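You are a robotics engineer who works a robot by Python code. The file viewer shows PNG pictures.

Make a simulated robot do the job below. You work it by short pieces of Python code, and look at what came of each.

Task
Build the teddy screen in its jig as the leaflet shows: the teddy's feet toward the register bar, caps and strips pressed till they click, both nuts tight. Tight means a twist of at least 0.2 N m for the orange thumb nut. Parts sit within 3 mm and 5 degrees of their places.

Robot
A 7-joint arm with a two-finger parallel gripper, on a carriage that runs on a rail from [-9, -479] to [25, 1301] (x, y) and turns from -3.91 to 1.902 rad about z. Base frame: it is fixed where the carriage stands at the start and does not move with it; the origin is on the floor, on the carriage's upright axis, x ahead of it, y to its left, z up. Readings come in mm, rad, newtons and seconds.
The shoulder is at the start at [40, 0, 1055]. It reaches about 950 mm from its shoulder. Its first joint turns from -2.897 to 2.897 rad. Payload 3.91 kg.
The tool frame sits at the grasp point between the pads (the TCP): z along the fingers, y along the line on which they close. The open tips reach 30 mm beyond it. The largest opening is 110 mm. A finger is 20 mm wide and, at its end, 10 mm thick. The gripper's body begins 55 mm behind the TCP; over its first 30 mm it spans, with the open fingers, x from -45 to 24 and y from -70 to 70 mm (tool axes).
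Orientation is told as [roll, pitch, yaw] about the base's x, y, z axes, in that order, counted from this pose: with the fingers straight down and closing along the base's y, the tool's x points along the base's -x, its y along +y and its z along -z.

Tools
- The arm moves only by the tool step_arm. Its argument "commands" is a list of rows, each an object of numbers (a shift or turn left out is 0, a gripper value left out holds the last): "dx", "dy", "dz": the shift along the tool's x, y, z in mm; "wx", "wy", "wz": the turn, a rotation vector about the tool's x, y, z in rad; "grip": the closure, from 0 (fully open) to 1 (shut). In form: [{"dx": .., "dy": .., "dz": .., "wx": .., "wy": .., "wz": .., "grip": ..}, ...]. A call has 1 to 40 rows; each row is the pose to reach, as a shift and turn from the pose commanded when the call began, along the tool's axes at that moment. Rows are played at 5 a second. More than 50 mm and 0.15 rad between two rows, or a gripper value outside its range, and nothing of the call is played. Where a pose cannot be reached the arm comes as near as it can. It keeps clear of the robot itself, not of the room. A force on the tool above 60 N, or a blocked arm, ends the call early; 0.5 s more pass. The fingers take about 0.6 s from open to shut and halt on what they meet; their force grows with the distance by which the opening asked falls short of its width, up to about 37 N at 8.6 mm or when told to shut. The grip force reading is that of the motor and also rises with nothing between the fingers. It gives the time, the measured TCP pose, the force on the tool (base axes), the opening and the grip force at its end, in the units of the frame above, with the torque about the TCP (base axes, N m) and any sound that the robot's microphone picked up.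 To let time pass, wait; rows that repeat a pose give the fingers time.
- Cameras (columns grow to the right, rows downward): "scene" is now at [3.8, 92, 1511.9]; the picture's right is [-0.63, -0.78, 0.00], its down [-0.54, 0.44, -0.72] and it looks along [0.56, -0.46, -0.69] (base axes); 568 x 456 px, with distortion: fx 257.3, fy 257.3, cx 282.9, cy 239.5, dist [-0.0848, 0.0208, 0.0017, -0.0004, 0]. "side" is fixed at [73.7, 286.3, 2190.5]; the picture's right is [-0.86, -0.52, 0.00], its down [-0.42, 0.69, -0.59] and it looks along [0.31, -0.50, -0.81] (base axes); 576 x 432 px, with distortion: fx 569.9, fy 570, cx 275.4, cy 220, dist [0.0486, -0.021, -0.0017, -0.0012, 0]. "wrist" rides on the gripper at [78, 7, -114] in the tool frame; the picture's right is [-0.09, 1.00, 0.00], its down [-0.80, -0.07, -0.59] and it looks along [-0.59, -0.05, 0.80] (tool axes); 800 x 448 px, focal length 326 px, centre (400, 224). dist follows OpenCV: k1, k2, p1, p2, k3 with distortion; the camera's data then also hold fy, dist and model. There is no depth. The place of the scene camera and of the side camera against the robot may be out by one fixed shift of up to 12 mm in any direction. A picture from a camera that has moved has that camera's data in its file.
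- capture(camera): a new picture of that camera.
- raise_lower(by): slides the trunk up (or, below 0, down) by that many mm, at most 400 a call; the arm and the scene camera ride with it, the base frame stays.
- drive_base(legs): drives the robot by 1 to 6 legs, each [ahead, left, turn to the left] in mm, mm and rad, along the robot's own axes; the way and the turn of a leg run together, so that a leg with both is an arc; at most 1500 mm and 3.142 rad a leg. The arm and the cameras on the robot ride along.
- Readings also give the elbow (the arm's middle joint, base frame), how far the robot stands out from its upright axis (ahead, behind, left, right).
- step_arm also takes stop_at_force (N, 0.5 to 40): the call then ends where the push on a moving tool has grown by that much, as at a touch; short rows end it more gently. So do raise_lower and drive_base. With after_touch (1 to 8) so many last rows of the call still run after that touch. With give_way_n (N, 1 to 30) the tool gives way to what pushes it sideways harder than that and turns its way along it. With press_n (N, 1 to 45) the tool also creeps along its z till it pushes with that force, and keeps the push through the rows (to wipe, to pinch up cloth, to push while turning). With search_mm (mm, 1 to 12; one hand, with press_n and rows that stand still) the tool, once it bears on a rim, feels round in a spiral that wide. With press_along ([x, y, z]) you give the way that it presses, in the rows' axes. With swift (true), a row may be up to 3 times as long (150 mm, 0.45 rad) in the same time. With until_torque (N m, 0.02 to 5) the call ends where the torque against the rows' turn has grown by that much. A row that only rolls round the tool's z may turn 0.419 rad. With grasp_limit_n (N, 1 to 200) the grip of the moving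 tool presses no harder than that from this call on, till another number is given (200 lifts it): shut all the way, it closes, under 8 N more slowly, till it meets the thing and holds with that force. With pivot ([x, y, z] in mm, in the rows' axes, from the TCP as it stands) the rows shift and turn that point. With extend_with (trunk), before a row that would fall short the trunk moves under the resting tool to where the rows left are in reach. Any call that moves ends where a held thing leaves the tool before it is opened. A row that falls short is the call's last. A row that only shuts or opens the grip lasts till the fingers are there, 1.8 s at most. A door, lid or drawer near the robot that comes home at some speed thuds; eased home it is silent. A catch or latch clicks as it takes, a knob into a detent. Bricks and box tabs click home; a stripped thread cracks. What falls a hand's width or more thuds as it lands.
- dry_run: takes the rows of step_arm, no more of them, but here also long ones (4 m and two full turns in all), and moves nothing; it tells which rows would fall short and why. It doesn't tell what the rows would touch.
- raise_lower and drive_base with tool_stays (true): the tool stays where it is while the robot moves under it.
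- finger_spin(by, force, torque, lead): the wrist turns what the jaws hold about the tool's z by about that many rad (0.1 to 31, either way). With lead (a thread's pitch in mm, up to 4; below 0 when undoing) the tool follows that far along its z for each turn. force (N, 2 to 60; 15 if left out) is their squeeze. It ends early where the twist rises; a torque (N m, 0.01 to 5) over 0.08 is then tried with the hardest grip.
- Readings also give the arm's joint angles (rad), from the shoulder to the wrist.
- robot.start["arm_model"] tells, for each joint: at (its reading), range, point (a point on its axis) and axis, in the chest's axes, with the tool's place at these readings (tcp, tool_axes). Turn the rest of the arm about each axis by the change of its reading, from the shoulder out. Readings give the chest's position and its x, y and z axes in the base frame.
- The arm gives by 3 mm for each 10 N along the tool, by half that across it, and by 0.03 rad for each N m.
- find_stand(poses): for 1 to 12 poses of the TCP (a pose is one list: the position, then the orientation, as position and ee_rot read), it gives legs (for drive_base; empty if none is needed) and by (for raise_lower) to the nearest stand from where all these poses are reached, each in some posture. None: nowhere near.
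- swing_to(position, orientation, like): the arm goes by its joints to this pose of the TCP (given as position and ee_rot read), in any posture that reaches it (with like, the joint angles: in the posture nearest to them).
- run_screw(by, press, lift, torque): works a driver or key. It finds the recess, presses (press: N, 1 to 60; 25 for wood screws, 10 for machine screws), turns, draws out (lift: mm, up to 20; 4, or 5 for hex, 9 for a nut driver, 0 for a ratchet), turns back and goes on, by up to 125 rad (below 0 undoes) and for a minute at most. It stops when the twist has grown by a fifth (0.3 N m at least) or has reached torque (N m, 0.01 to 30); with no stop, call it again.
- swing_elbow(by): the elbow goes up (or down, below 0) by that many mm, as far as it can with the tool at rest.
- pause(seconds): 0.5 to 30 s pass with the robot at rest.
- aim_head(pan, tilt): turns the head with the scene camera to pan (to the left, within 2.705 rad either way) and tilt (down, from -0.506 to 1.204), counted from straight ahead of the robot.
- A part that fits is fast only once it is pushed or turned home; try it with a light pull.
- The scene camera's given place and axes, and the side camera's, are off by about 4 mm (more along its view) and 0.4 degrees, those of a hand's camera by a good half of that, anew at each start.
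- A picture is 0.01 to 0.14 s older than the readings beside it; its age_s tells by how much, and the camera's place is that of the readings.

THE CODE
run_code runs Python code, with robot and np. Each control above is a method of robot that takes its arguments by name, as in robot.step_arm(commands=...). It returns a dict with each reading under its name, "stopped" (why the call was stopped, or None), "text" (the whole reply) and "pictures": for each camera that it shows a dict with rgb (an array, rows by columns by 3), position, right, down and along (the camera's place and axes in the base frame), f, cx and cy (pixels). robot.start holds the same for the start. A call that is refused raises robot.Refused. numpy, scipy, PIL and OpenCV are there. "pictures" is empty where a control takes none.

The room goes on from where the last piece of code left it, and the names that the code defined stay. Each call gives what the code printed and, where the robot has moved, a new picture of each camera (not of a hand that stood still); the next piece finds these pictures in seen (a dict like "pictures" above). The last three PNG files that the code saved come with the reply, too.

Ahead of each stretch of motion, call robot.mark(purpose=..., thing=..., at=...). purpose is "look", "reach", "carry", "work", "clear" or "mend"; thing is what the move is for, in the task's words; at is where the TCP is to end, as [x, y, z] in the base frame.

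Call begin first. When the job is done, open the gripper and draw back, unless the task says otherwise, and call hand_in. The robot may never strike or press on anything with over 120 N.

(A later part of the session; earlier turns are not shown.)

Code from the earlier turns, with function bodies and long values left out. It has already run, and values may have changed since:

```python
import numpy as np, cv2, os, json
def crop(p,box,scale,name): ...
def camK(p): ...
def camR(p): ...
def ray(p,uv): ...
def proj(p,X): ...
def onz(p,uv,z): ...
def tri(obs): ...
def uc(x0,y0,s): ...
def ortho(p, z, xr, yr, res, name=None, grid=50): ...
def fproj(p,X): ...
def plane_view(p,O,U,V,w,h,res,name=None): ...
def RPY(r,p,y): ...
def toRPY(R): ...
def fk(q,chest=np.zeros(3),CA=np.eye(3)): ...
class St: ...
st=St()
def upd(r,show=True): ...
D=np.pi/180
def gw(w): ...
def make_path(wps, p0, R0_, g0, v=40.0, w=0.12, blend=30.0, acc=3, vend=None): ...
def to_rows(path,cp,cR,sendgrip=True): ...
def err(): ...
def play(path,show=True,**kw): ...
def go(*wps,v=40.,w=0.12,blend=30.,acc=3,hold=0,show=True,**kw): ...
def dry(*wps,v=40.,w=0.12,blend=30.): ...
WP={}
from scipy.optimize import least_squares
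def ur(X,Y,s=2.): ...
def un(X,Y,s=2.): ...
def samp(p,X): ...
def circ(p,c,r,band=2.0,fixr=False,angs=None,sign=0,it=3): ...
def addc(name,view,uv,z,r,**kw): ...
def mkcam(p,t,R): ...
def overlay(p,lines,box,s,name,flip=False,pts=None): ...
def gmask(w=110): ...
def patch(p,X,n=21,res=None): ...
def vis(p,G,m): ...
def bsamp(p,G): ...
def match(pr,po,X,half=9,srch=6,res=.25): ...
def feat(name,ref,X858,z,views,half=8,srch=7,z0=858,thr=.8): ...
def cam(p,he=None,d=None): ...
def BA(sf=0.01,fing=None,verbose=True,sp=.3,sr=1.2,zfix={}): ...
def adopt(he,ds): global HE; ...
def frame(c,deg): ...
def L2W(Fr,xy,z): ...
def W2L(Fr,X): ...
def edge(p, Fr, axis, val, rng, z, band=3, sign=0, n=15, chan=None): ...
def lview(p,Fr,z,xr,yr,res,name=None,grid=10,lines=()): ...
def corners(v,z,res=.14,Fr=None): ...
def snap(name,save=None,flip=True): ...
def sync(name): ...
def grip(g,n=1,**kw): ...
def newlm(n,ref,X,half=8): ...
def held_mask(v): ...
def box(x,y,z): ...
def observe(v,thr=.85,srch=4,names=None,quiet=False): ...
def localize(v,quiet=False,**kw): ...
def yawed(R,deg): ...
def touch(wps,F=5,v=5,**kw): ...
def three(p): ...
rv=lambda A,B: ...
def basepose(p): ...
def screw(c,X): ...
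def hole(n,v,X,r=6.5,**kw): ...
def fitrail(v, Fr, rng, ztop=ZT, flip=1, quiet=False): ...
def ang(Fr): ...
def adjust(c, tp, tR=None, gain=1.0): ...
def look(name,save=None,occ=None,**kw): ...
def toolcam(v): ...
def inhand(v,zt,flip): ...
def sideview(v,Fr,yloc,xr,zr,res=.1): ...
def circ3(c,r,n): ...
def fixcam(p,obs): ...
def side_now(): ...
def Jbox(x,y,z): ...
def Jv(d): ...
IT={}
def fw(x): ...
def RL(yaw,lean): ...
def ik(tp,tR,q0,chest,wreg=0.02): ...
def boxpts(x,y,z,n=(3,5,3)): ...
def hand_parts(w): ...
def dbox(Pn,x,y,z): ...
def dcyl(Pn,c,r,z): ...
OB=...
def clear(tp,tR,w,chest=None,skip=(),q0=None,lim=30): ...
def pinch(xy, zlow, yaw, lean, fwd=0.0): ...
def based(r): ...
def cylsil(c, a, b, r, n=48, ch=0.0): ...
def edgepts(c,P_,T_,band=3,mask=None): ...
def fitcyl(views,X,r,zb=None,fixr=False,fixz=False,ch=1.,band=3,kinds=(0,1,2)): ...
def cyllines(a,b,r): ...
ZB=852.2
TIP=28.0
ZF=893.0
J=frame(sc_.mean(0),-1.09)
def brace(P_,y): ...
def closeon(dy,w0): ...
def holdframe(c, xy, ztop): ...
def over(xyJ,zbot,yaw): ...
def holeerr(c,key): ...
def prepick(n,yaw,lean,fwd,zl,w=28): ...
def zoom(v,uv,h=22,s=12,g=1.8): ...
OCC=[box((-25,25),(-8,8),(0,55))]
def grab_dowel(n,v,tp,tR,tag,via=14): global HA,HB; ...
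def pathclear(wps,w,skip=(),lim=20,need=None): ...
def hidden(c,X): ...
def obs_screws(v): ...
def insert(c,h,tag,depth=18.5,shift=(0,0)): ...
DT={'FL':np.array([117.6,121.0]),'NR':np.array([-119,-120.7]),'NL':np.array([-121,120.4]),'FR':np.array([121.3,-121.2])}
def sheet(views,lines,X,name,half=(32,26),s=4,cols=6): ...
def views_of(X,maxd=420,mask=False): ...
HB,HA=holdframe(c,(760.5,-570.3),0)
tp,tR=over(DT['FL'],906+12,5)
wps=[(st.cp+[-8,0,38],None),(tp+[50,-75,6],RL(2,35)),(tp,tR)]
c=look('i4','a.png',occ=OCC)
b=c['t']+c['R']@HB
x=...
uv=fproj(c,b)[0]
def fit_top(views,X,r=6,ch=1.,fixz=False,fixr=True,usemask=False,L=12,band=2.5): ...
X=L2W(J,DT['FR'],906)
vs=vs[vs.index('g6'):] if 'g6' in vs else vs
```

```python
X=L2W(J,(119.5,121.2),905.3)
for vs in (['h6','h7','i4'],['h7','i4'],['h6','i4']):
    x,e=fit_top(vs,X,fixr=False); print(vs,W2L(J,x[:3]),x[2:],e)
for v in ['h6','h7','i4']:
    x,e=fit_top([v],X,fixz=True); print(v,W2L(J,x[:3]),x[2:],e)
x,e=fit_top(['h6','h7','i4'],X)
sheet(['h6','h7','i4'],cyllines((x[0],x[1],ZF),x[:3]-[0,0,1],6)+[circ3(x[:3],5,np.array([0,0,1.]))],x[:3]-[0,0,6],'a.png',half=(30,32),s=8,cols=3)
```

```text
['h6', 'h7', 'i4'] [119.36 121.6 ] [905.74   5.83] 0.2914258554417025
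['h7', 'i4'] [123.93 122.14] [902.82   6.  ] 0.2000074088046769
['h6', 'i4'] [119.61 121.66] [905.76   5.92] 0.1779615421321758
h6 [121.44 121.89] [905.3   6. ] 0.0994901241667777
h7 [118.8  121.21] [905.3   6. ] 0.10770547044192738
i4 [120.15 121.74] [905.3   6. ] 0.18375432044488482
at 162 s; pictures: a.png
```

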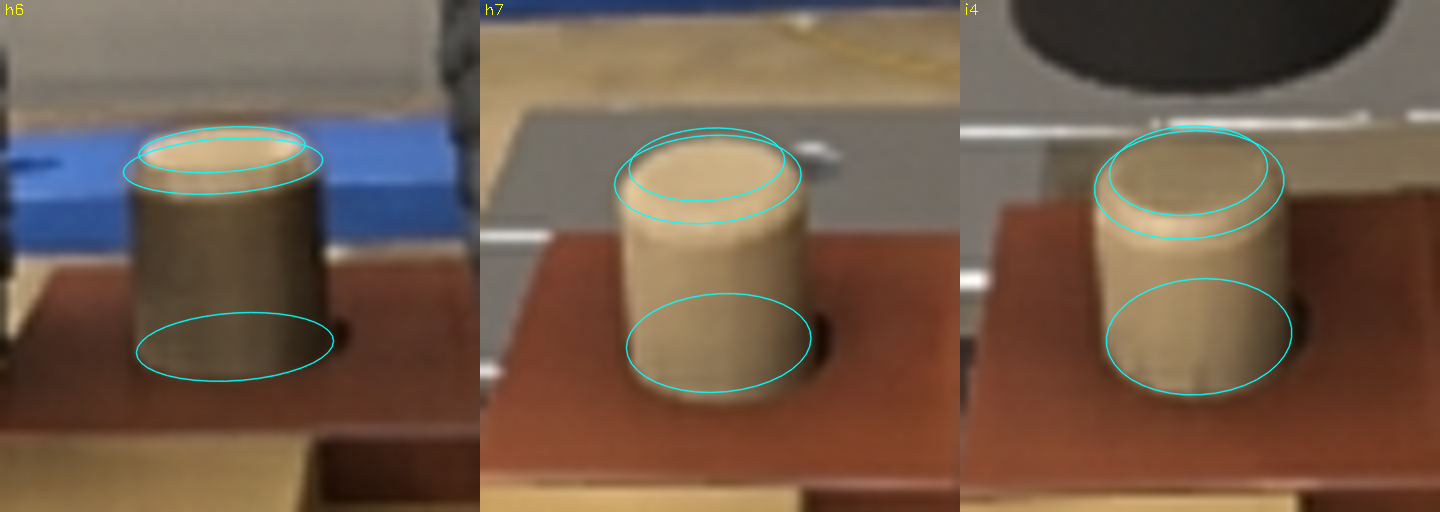

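```python
ZD=905.5
DT['FL']=np.array([119.6,121.6])
def seton(c,xyJ,tag,ztop=ZD,zend=ZF-.5,F=6,gap=3.5):
    h=L2W(J,xyJ,ztop); b=c['t']+c['R']@HB; d=h-b; d[2]=ztop+gap-b[2]
    go((st.cp+d*[1,1,.4],None),(st.cp+d,None),v=8,blend=3,acc=2,show=False)
    c=look(tag+'a',occ=OCC); b=c['t']+c['R']@HB; print('hover',W2L(J,b),b[2],'aim',xyJ)
    e=(h-b)*[1,1,0]*.7
    r=touch([(st.cp+e+[0,0,-1.5],None),(st.cp+e+[0,0,zend-b[2]],None)],F=F,v=4)
    c=look(tag+'b','a.png',occ=OCC); b=c['t']+c['R']@HB; print('bottom',W2L(J,b),b[2]); print(r['text']); return r,c,b
r,c,b=seton(c,DT['FL'],'i5')
```

```text
snap i5a [ 609.69 -360.    943.51] [  0.45 -35.09   4.66] -cmd [-0.18 -0.71  2.69] [ 6.7 -1.8 -1.4]
  loc i5a 5 [ 609.86 -359.7   943.6 ] [  0.42 -35.08   4.67] d [ 0.17  0.3   0.09 -0.44  0.06 -0.22] -cmd [-0.   -0.42  2.78]
hover [119.36 122.41] 910.4562066693752 aim [119.6 121.6]
t 164.7 p [609.4, -360.6, 928.8] rpy [0.008, -0.613, 0.082] F [-0.1, -1.0, 0.7] T [-0.06, 0.0, 0.02] w 22.1 ff 36.4 stop stopped in row 6: the force on the tool changed by as much as was asked; the commanded pose now lies on the row's line, as far along as the tool got
    joints allow a turn about the tool's z of : [3.84, -4.189]
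    stopped in row 6 : the force on the tool changed by as much as was asked; the commanded pose now lies on the row's line, as far along as the tool got
  snap i5b [ 609.73 -360.27  928.39] [  0.51 -35.07   4.58] -cmd [ 0.33  0.33 -0.41] [ 7.5 -1.4 -2.2]
  loc i5b 4 [ 610.06 -360.67  928.75] [  0.48 -35.08   4.62] d [ 0.33 -0.4   0.35 -0.49 -0.27  0.26] -cmd [ 0.66 -0.07 -0.05]
bottom [119.58 121.46] 895.6041865374626
time_s: 164.7
position: [609.4, -360.6, 928.8]
ee_rot: [0.008, -0.613, 0.082]
ft_force: [-0.1, -1.0, 0.7]
torque: [-0.06, 0.0, 0.02]
gripper_width: 22.1
finger_force: 36.4
joint angles: [-0.267, 0.367, -0.058, 1.894, -0.188, 0.278, 0.304]
elbow: [195.5, -433.1, 1296.6]
joints allow a turn about the tool's z of: [3.84, -4.189]
trunk travel left (down, up): [-400.0, 190.0]
robot x, y, heading: [-10.0, -473.1, -0.003]
stands out: [646.0, 209.0, 1989.0, 216.0]
chest position: [-8.9, -475.0, 955.2]
chest axes: [[1.0, 0.0005, 0.0001], [-0.0005, 1.0, 0.0], [-0.0001, 0.0, 1.0]]
head pan, tilt: [-0.248, 0.721]
stopped in row 6: the force on the tool changed by as much as was asked; the commanded pose now lies on the row's line, as far along as the tool got
at 165 s; pictures: scene, wrist, side, a.png
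```

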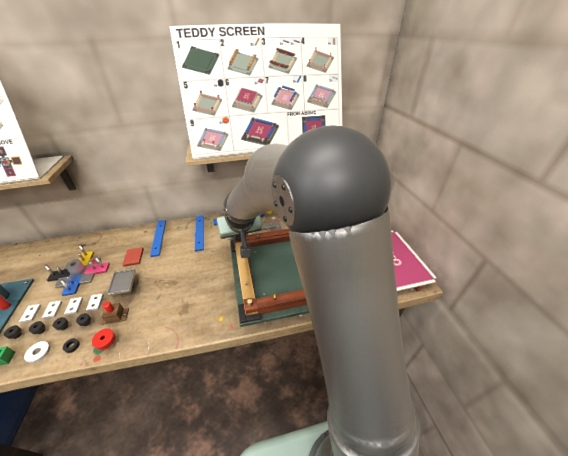

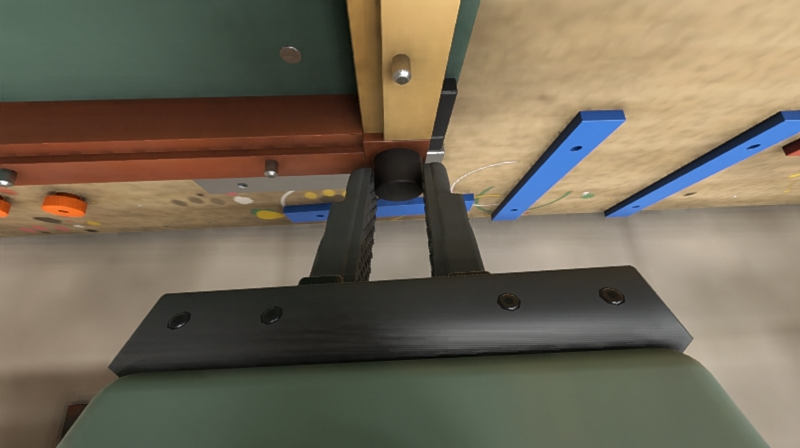

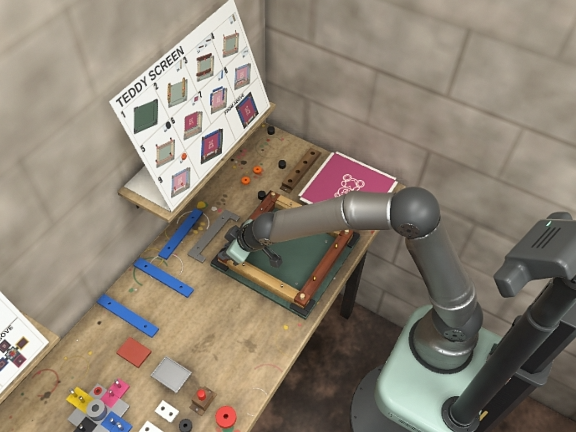

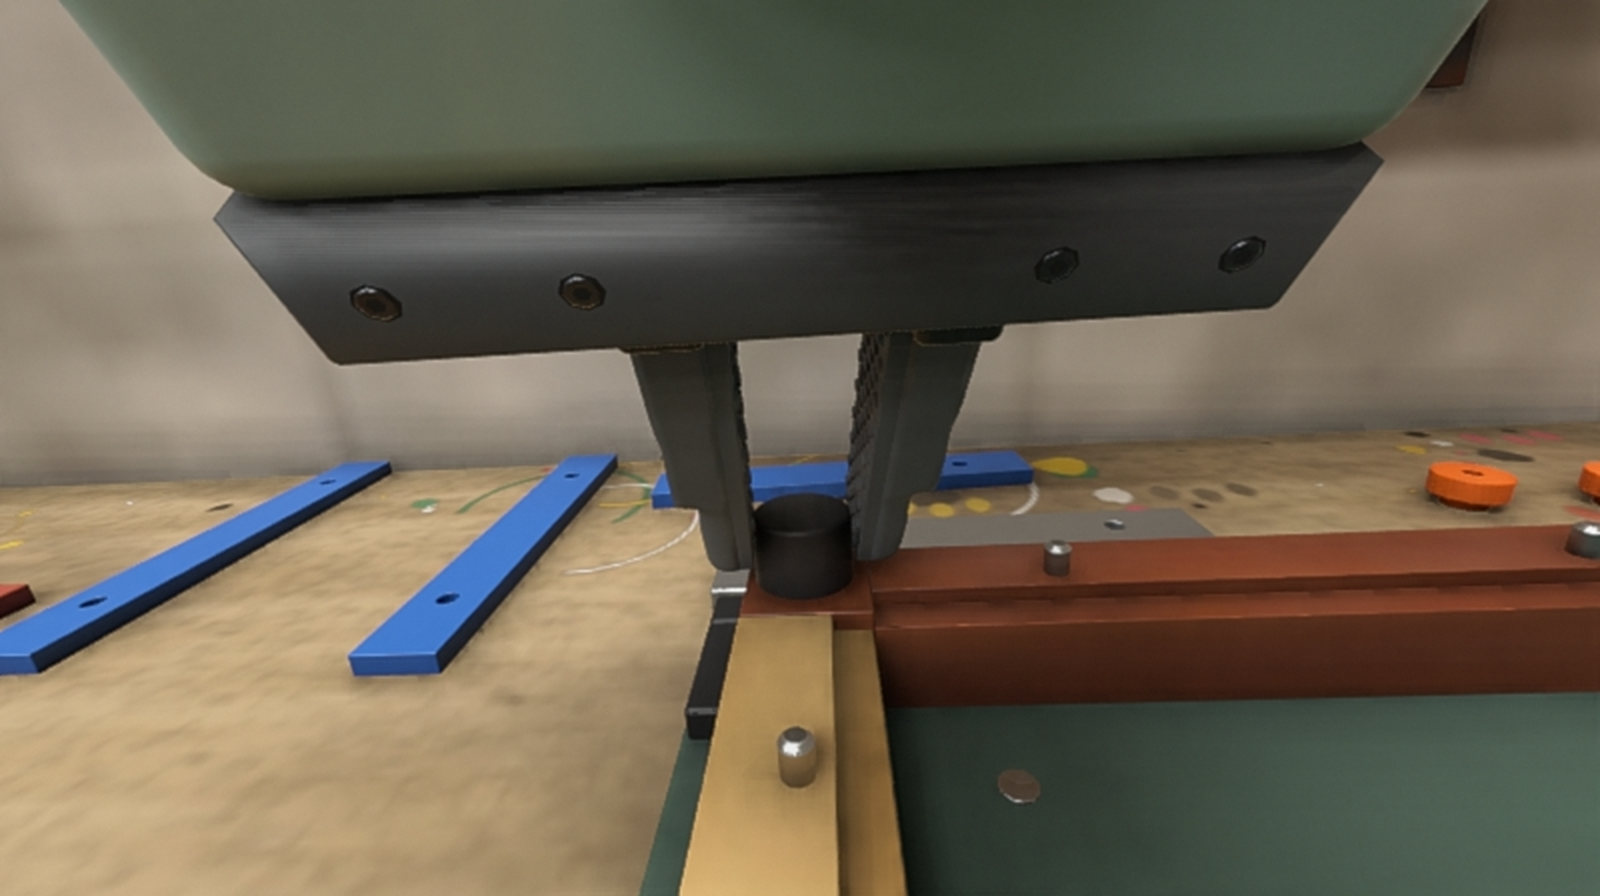

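```python
robot.mark(purpose='work',thing='black cap',at=(st.p-[0,0,2.6]).round(1).tolist())
r=touch([(st.cp+[0,0,-10],None)],F=22,v=2)
print(r['text'])
c=look('i6','a.png',occ=OCC); b=c['t']+c['R']@HB; print('bottom',W2L(J,b),b[2])
```

```text
t 166.1 p [608.1, -360.5, 927.6] rpy [0.003, -0.628, 0.085] F [-3.0, -3.5, 20.1] T [0.01, -0.29, -0.06] w 22.1 ff 36.8 stop None
    joints allow a turn about the tool's z of : [3.84, -4.189]
    heard : snap
time_s: 166.1
position: [608.1, -360.5, 927.6]
ee_rot: [0.003, -0.628, 0.085]
ft_force: [-3.0, -3.5, 20.1]
torque: [0.01, -0.29, -0.06]
gripper_width: 22.1
finger_force: 36.8
joint angles: [-0.284, 0.37, -0.077, 1.906, -0.202, 0.25, 0.316]
elbow: [197.9, -429.1, 1298.4]
joints allow a turn about the tool's z of: [3.84, -4.189]
trunk travel left (down, up): [-400.0, 190.0]
robot x, y, heading: [-10.0, -473.1, -0.003]
stands out: [645.0, 209.0, 1989.0, 216.0]
chest position: [-10.1, -475.6, 955.0]
chest axes: [[1.0, 0.0005, 0.0013], [-0.0005, 1.0, 0.0003], [-0.0013, -0.0003, 1.0]]
head pan, tilt: [-0.248, 0.721]
heard: snap
  snap i6 [ 608.45 -361.45  926.71] [  0.22 -35.96   4.82] -cmd [-0.95 -0.85  7.91] [  4.6 -17.2  -0.9]
  loc i6 4 [ 609.33 -360.93  927.24] [  0.23 -35.98   4.82] d [ 0.88  0.53  0.52  0.2  -0.48  0.03] -cmd [-0.07 -0.33  8.44]
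bottom [119.39 121.14] 894.2953864144185
at 166 s; pictures: scene, wrist, side, a.png
```

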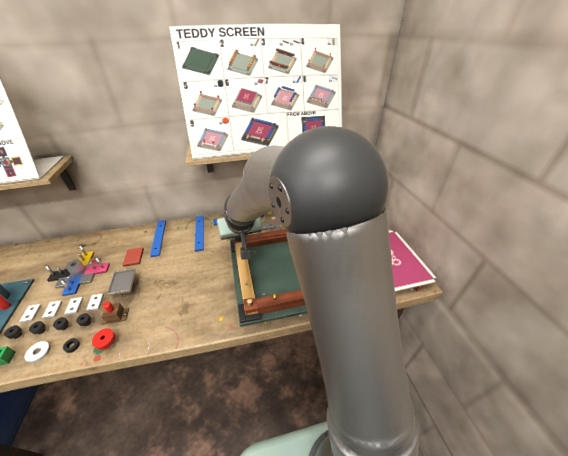

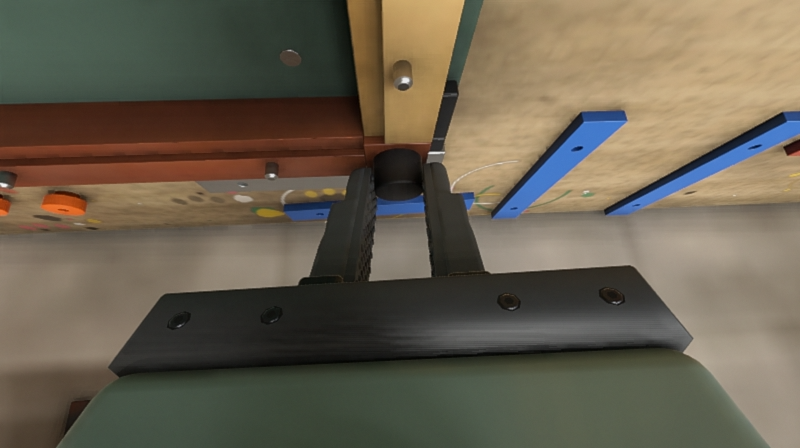

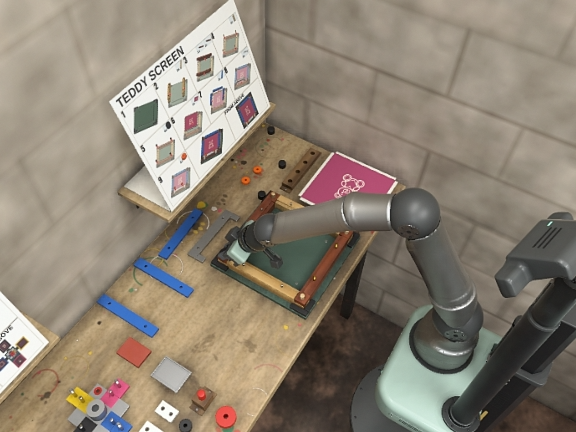

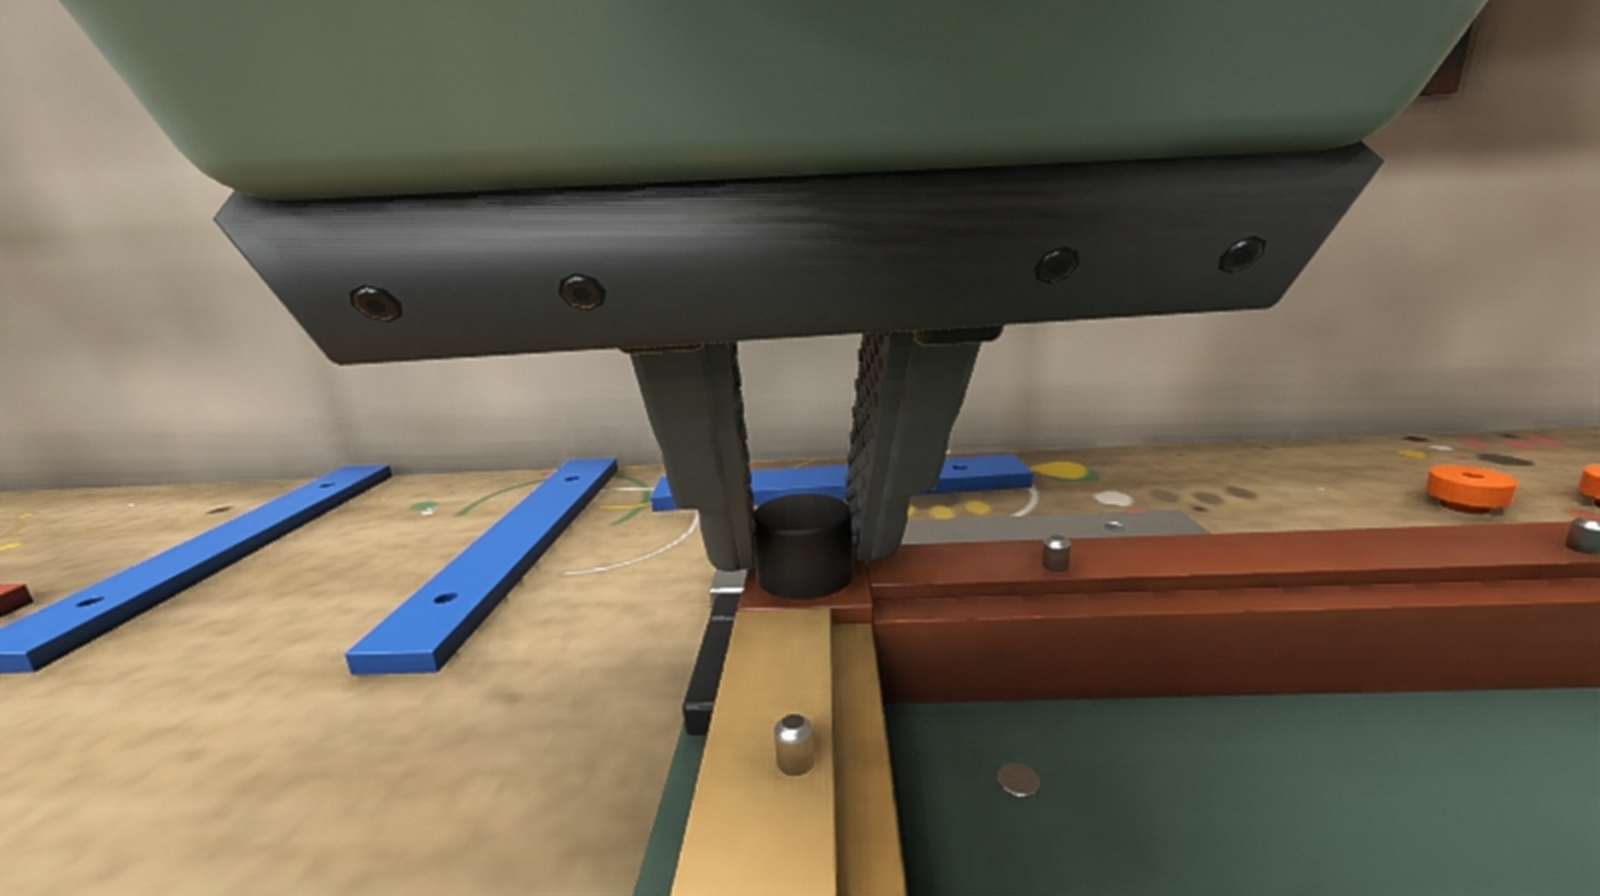

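```python
r=go((st.cp+[0,0,10],None),v=5,acc=1,hold=2)
c=look('i7','a.png',occ=OCC); b=c['t']+c['R']@HB; print('bottom',W2L(J,b),b[2])
```

```text
t 167.2 p [609.9, -361.1, 927.5] rpy [0.003, -0.609, 0.089] F [-1.0, -1.1, -1.4] T [-0.01, -0.01, -0.04] w 22.1 ff 36.9 stop None
    mean force : [-0.12, -0.46, -1.16]
    joints allow a turn about the tool's z of : [3.84, -4.014]
   meas-cmd [ 0.5 -0.5 -1.3] [0.0024, 0.0013, 0.0035] q [-0.265, 0.368, -0.056, 1.894, -0.19, 0.279, 0.297] elbow [195.8, -432.6, 1296.8] chest [-9.6, -475.2, 955.6]
  snap i7 [ 609.41 -361.21  927.76] [  0.16 -34.93   5.1 ] -cmd [ 0.01 -0.61 -1.04] [2.3 0.6 3.4]
  loc i7 5 [ 609.98 -360.88  927.98] [  0.12 -34.93   5.14] d [ 0.57  0.33  0.22 -0.65 -0.05  0.2 ] -cmd [ 0.58 -0.28 -0.82]
bottom [119.43 121.14] 894.8060363384473
at 167 s; pictures: scene, wrist, side, a.png
```

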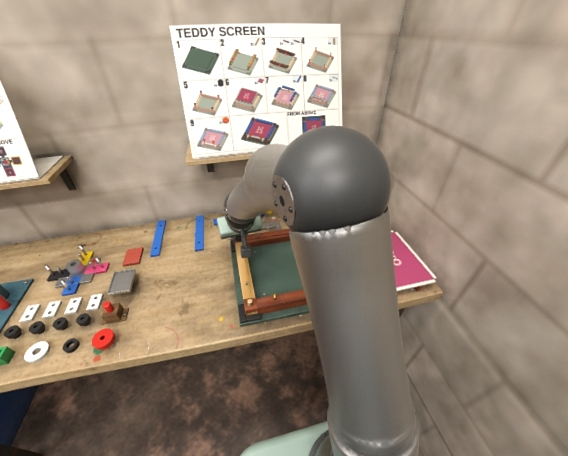

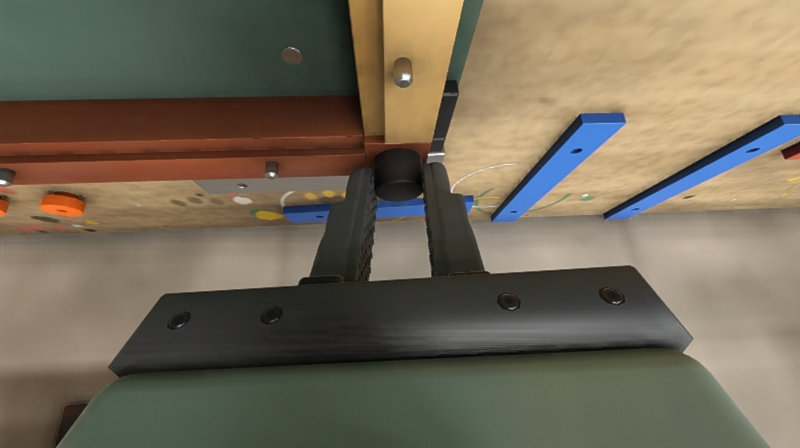

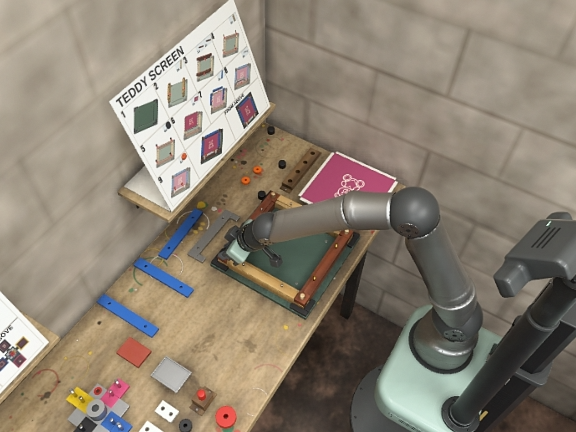

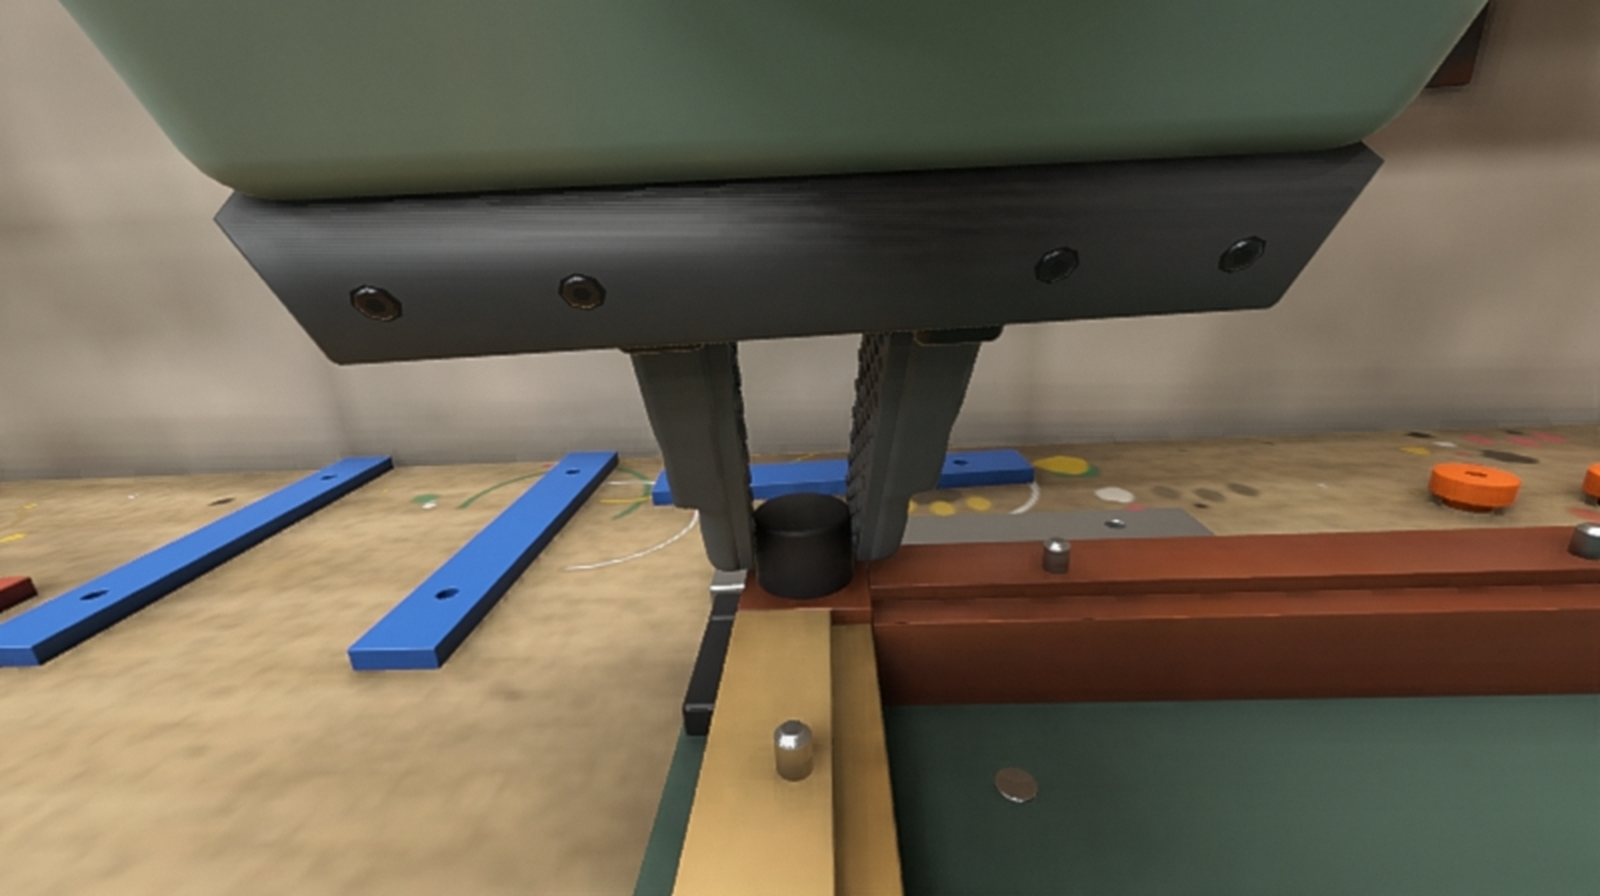

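```python
X=np.array([665,-609.2,862])
def views_of(X,maxd=420,m=0,vmax=265):
    out=[]
    for v in WP:
        try: c_=cam(v)
        except Exception: continue
        uv=fproj(c_,X)[0]; d=np.array(X)-c_['position']
        if d@c_['along']>0 and m<uv[0]<800-m and m<uv[1]<vmax and np.linalg.norm(d)<maxd:
            out.append((v,int(np.linalg.norm(d)),int(np.arctan2(d[1],d[0])/D),int(np.arctan2(-d[2],np.hypot(d[0],d[1]))/D)))
    return out
vs=views_of(X,520); print(vs)
sheet([v[0] for v in vs],cyllines((665,-609.2,ZB),(665,-609.2,868.4),11.75),X,'a.png',half=(36,32),s=3,cols=7)
overlay(cam('i2'),cyllines((665,-609.2,ZB),(665,-609.2,868.4),11.75),(60,0,300,100),4,'b.png',flip=True);
```

```text
[('c3', 395, -37, 28), ('e1', 450, -22, 47), ('e2', 366, 0, 38), ('e7', 443, -9, 22), ('e8', 437, -9, 21), ('f3', 506, -31, 19), ('g3', 235, -13, 34), ('g4a', 226, -12, 32), ('g4b', 215, -13, 26), ('g5', 214, -13, 26), ('g6', 214, -13, 26), ('i4', 334, -52, 24)]
at 167 s; pictures: a.png, b.png
```

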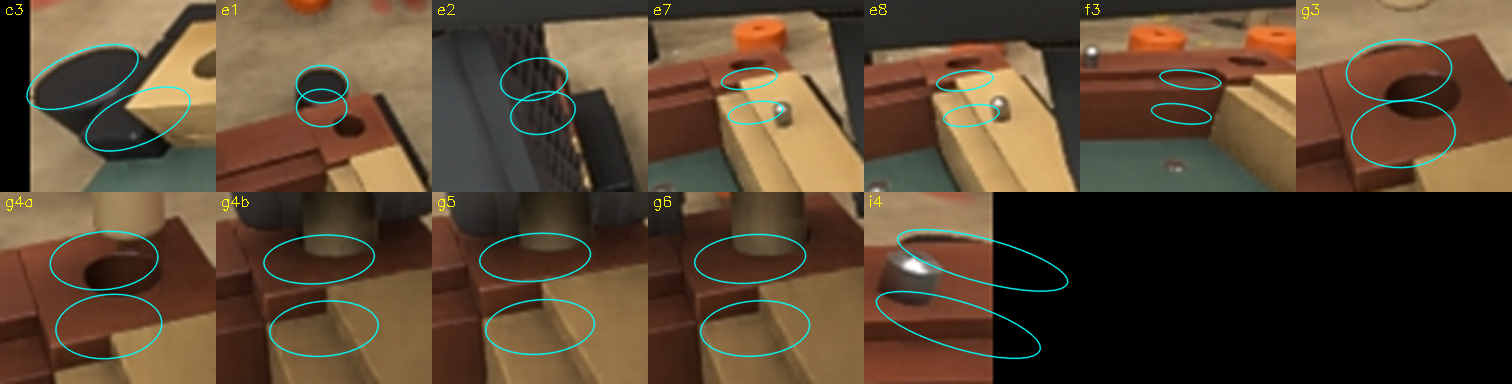

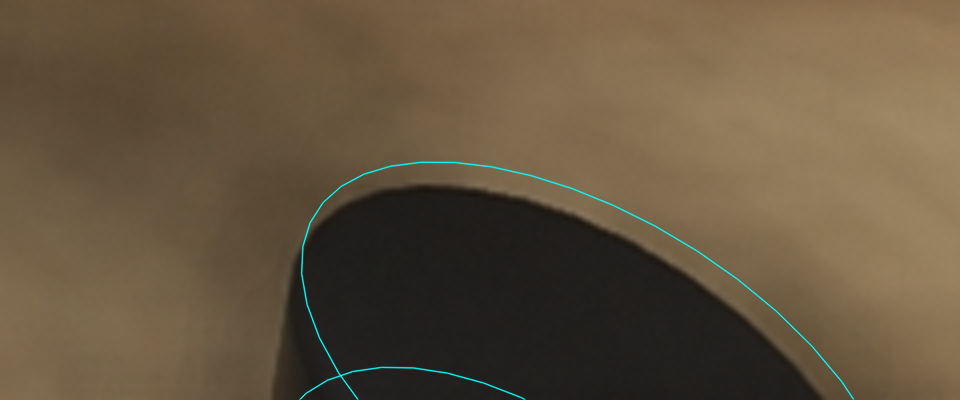

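```python
IT['C1']=np.array([664.3,-608.8,868.4])
def capOB(k): OB['d'+k]=(lambda c_:(lambda P_:dcyl(P_,c_,11.75,910.5)))(DT[k].copy())
capOB('FL')
tp,tR=pinch(IT['C1'],856,-1,12,8); pre=tp+[0,0,42]
print(clear(tp,tR,38,np.array(st.r['chest position']),skip=('C1',),q0=np.array(st.r['joint angles'])))
wps=[(st.cp+[-3,0,32],None,gw(38)),(pre+[-25,60,34],RL(-1,16),gw(38)),(pre,tR,gw(38))]
robot.mark(purpose='clear',thing='black cap',at=(st.p+[-3,0,32]).round(1).tolist())
play([(st.cp+[0,0,-.8],st.cR,gw(36))])
robot.mark(purpose='reach',thing='black cap',at=tp.round(1).tolist())
pathclear(wps,38)
go(*wps)
c=look('j1','a.png',occ=OCC)
uv=fproj(c,IT['C1'])[0]
overlay(c,cyllines((*IT['C1'][:2],ZB),IT['C1'],11.75),(uv[0]-70,uv[1]-50,uv[0]+70,uv[1]+50),7,'b.png',flip=True);
```

```text
([(4, 'fing', 'bench'), (4, 'fing', 'jig'), (5, 'fing', 'blocks'), (14, 'fing', 'frame'), (23, 'fing', 'dFR'), (25, 'fore', 'shelf')], 'q[0.2, 0.68, -0.03, 1.39, 0.08, 0.86, -0.25] e0.0 reach616')
t 168.1 p [610.6, -360.1, 927.7] rpy [0.003, -0.609, 0.089] F [-0.4, 0.1, 0.5] T [0.04, -0.04, 0.02] w 36.1 ff 0.1 stop None
    joints allow a turn about the tool's z of : [3.84, -4.189]
   meas-cmd [ 1.2  0.5 -0.3] [0.0024, 0.0013, 0.0035] q [-0.269, 0.372, -0.058, 1.892, -0.192, 0.279, 0.3] elbow [196.9, -432.0, 1294.4] chest [-9.6, -475.1, 955.7]
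clear: [(8, ('fing', 'dFL')), (17, ('wrist', 'shelf')), (18, ('fing', 'frame')), (18, ('fore', 'shelf'))] q[0.2, 0.64, -0.04, 1.34, 0.08, 0.95, -0.25] e0.0 reach626
t 170.5 p [660.4, -607.5, 924.7] rpy [0.009, -0.212, -0.013] F [-0.6, -0.9, -0.3] T [0.01, -0.01, -0.02] w 38.4 ff 0.1 stop None
    joints allow a turn about the tool's z of : [3.665, -3.316]
   meas-cmd [ 0.14  1.23 -2.77] [0.0088, -0.0027, 0.0063] q [0.244, 0.641, 0.033, 1.349, 0.038, 0.948, -0.227] elbow [283.4, -535.6, 1236.9] chest [-9.8, -475.2, 955.7]
  snap j1 [ 659.76 -607.24  924.96] [  0.49 -12.09  -0.72] -cmd [-0.5   1.49 -2.51] [ 8.4 -1.7  6.6]
  loc j1 7 [ 660.03 -607.48  925.17] [  0.43 -12.1   -0.73] d [ 0.27 -0.24  0.22 -1.12 -0.09 -0.34] -cmd [-0.23  1.25 -2.3 ]
at 171 s; pictures: scene, wrist, side, a.png, b.png
```

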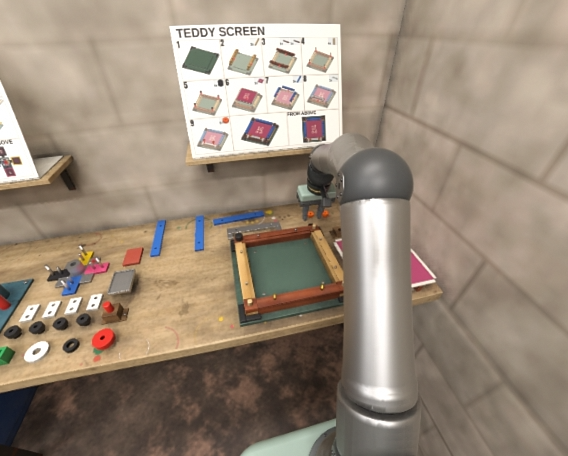

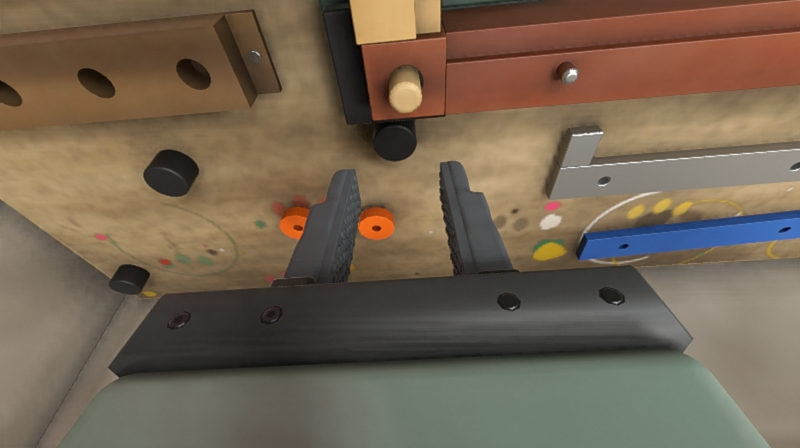

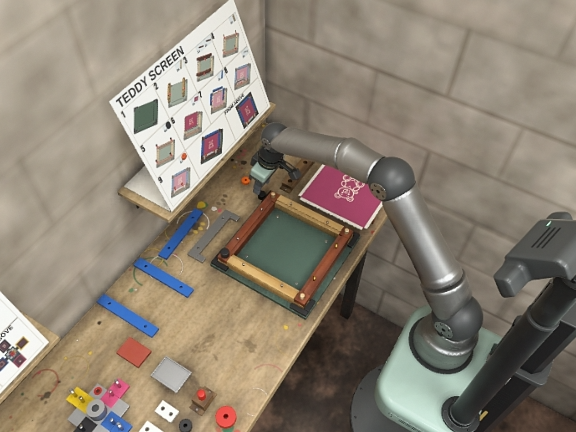

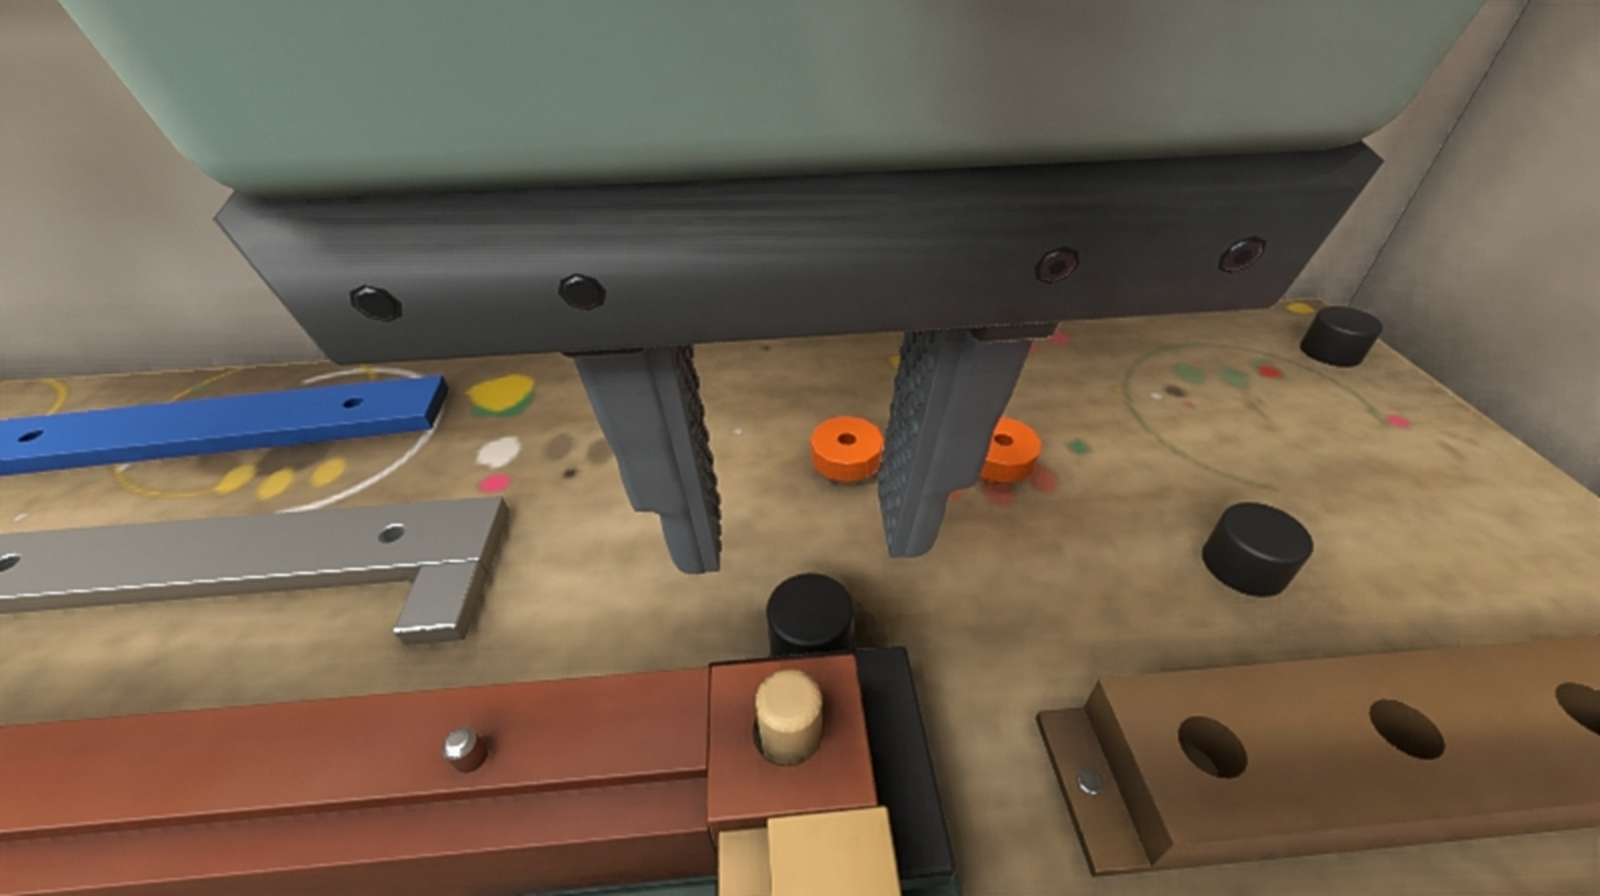

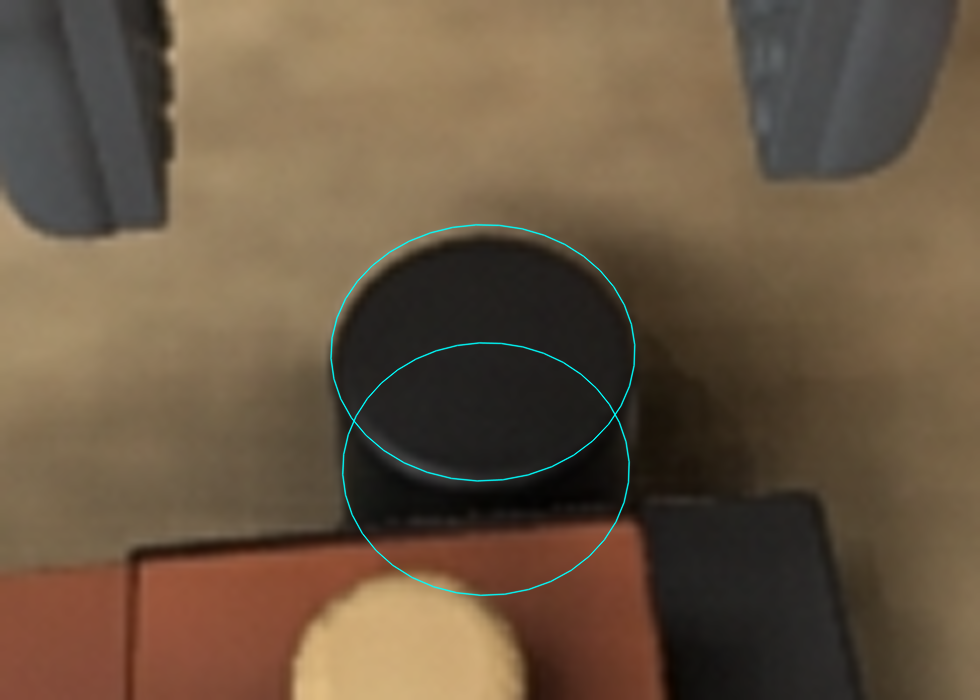

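```python
x,e=fit_top(['i1','i2','h1','e3'],(760.5,-570.4,869),r=11.75,L=14); print('C3',x,e)
ZC=x[2]
x,e=fit_top(['j1'],(*IT['C1'][:2],ZC),r=11.75,L=7,fixz=True); print('C1',x,e,W2L(J,x[:3]))
for n in ['C2','C4']:
    y,e=fit_top(['j1'],(*IT[n][:2],ZC),r=11.75,L=14,fixz=True,band=4); print(n,y,e,IT[n])
print('block',edge(c,J,0,146,(-146,-141),874.5,band=4), 'rail',edge(c,J,0,135.5,(-100,-70),893,band=3))
y,e=fit_top(['j1'],L2W(J,DT['FR'],ZD),fixz=True); print('FR',W2L(J,y[:3]),e)
y,e=fit_top(['j1','g6'],L2W(J,DT['FR'],ZD)); print('FR',W2L(J,y[:3]),y[2],e)
```

```text
C3 [ 760.94 -570.38  868.81   11.75] 0.2032054544829159
C1 [ 663.88 -608.7   868.81   11.75] 0.16323155317415022 [ 165.69 -127.03]
C2 [ 675.08 -745.78  868.81   11.75] 0.1018192730218545 [ 673.86 -745.38  870.45]
C4 [ 782.13 -853.61  868.81   11.75] 0.023577306040439255 [ 780.17 -851.98  869.96]
block (np.float64(147.69), np.float64(4.36), 0.13) rail (np.float64(135.65), np.float64(-0.31), 0.08)
FR [ 120.59 -121.73] 0.09563848442203231
FR [ 120.7  -120.91] 905.7657419916709 0.18331072991684433
at 171 s; pictures: none, as the robot has not moved
```

```python
IT['C1']=x[:3].copy(); IT['C2']=np.array([675.0,-745.8,868.8]); IT['C4']=np.array([781.6,-853.2,868.8]); DT['FR']=np.array([120.6,-121.5])
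tp,tR=pinch(IT['C1'],856.3,-1,12,6)
cp,cR=adjust(c,tp,tR)
r=touch([(st.cp+(cp-st.cp)*[1,1,.25],cR),(cp,cR)],F=6,v=8)
c=look('j2','a.png',occ=OCC)
q=c['R'].T@(IT['C1']-c['t']); print('in tool',q,'low corner',c['t']+c['R']@[10,0,TIP],toRPY(c['R'])/D)
uv=fproj(c,IT['C1'])[0]
overlay(c,cyllines((*IT['C1'][:2],ZB),IT['C1']-[0,0,.5],11.5),(uv[0]-70,uv[1]-50,uv[0]+70,uv[1]+50),7,'b.png',flip=True);
```

```text
t 172.5 p [662.3, -609.8, 885.5] rpy [-0.002, -0.209, -0.019] F [-0.2, -0.9, -0.4] T [0.0, 0.01, 0.02] w 38.4 ff 0.1 stop None
    joints allow a turn about the tool's z of : [3.665, -3.316]
  snap j2 [ 661.62 -609.89  884.86] [ -0.1  -11.92  -1.18] -cmd [-0.45  0.01 -3.2 ] [ 5.6 -0.4  2.7]
  loc j2 2 [ 661.41 -609.98  885.81] [ -0.19 -11.94  -1.16] d [-0.2  -0.09  0.95 -1.54 -0.33  0.04] -cmd [-0.66 -0.08 -2.25]
in tool [ 1.13  1.39 17.14] low corner [ 657.42 -609.99  856.35] [ -0.19 -11.94  -1.16]
at 173 s; pictures: scene, wrist, side, a.png, b.png
```

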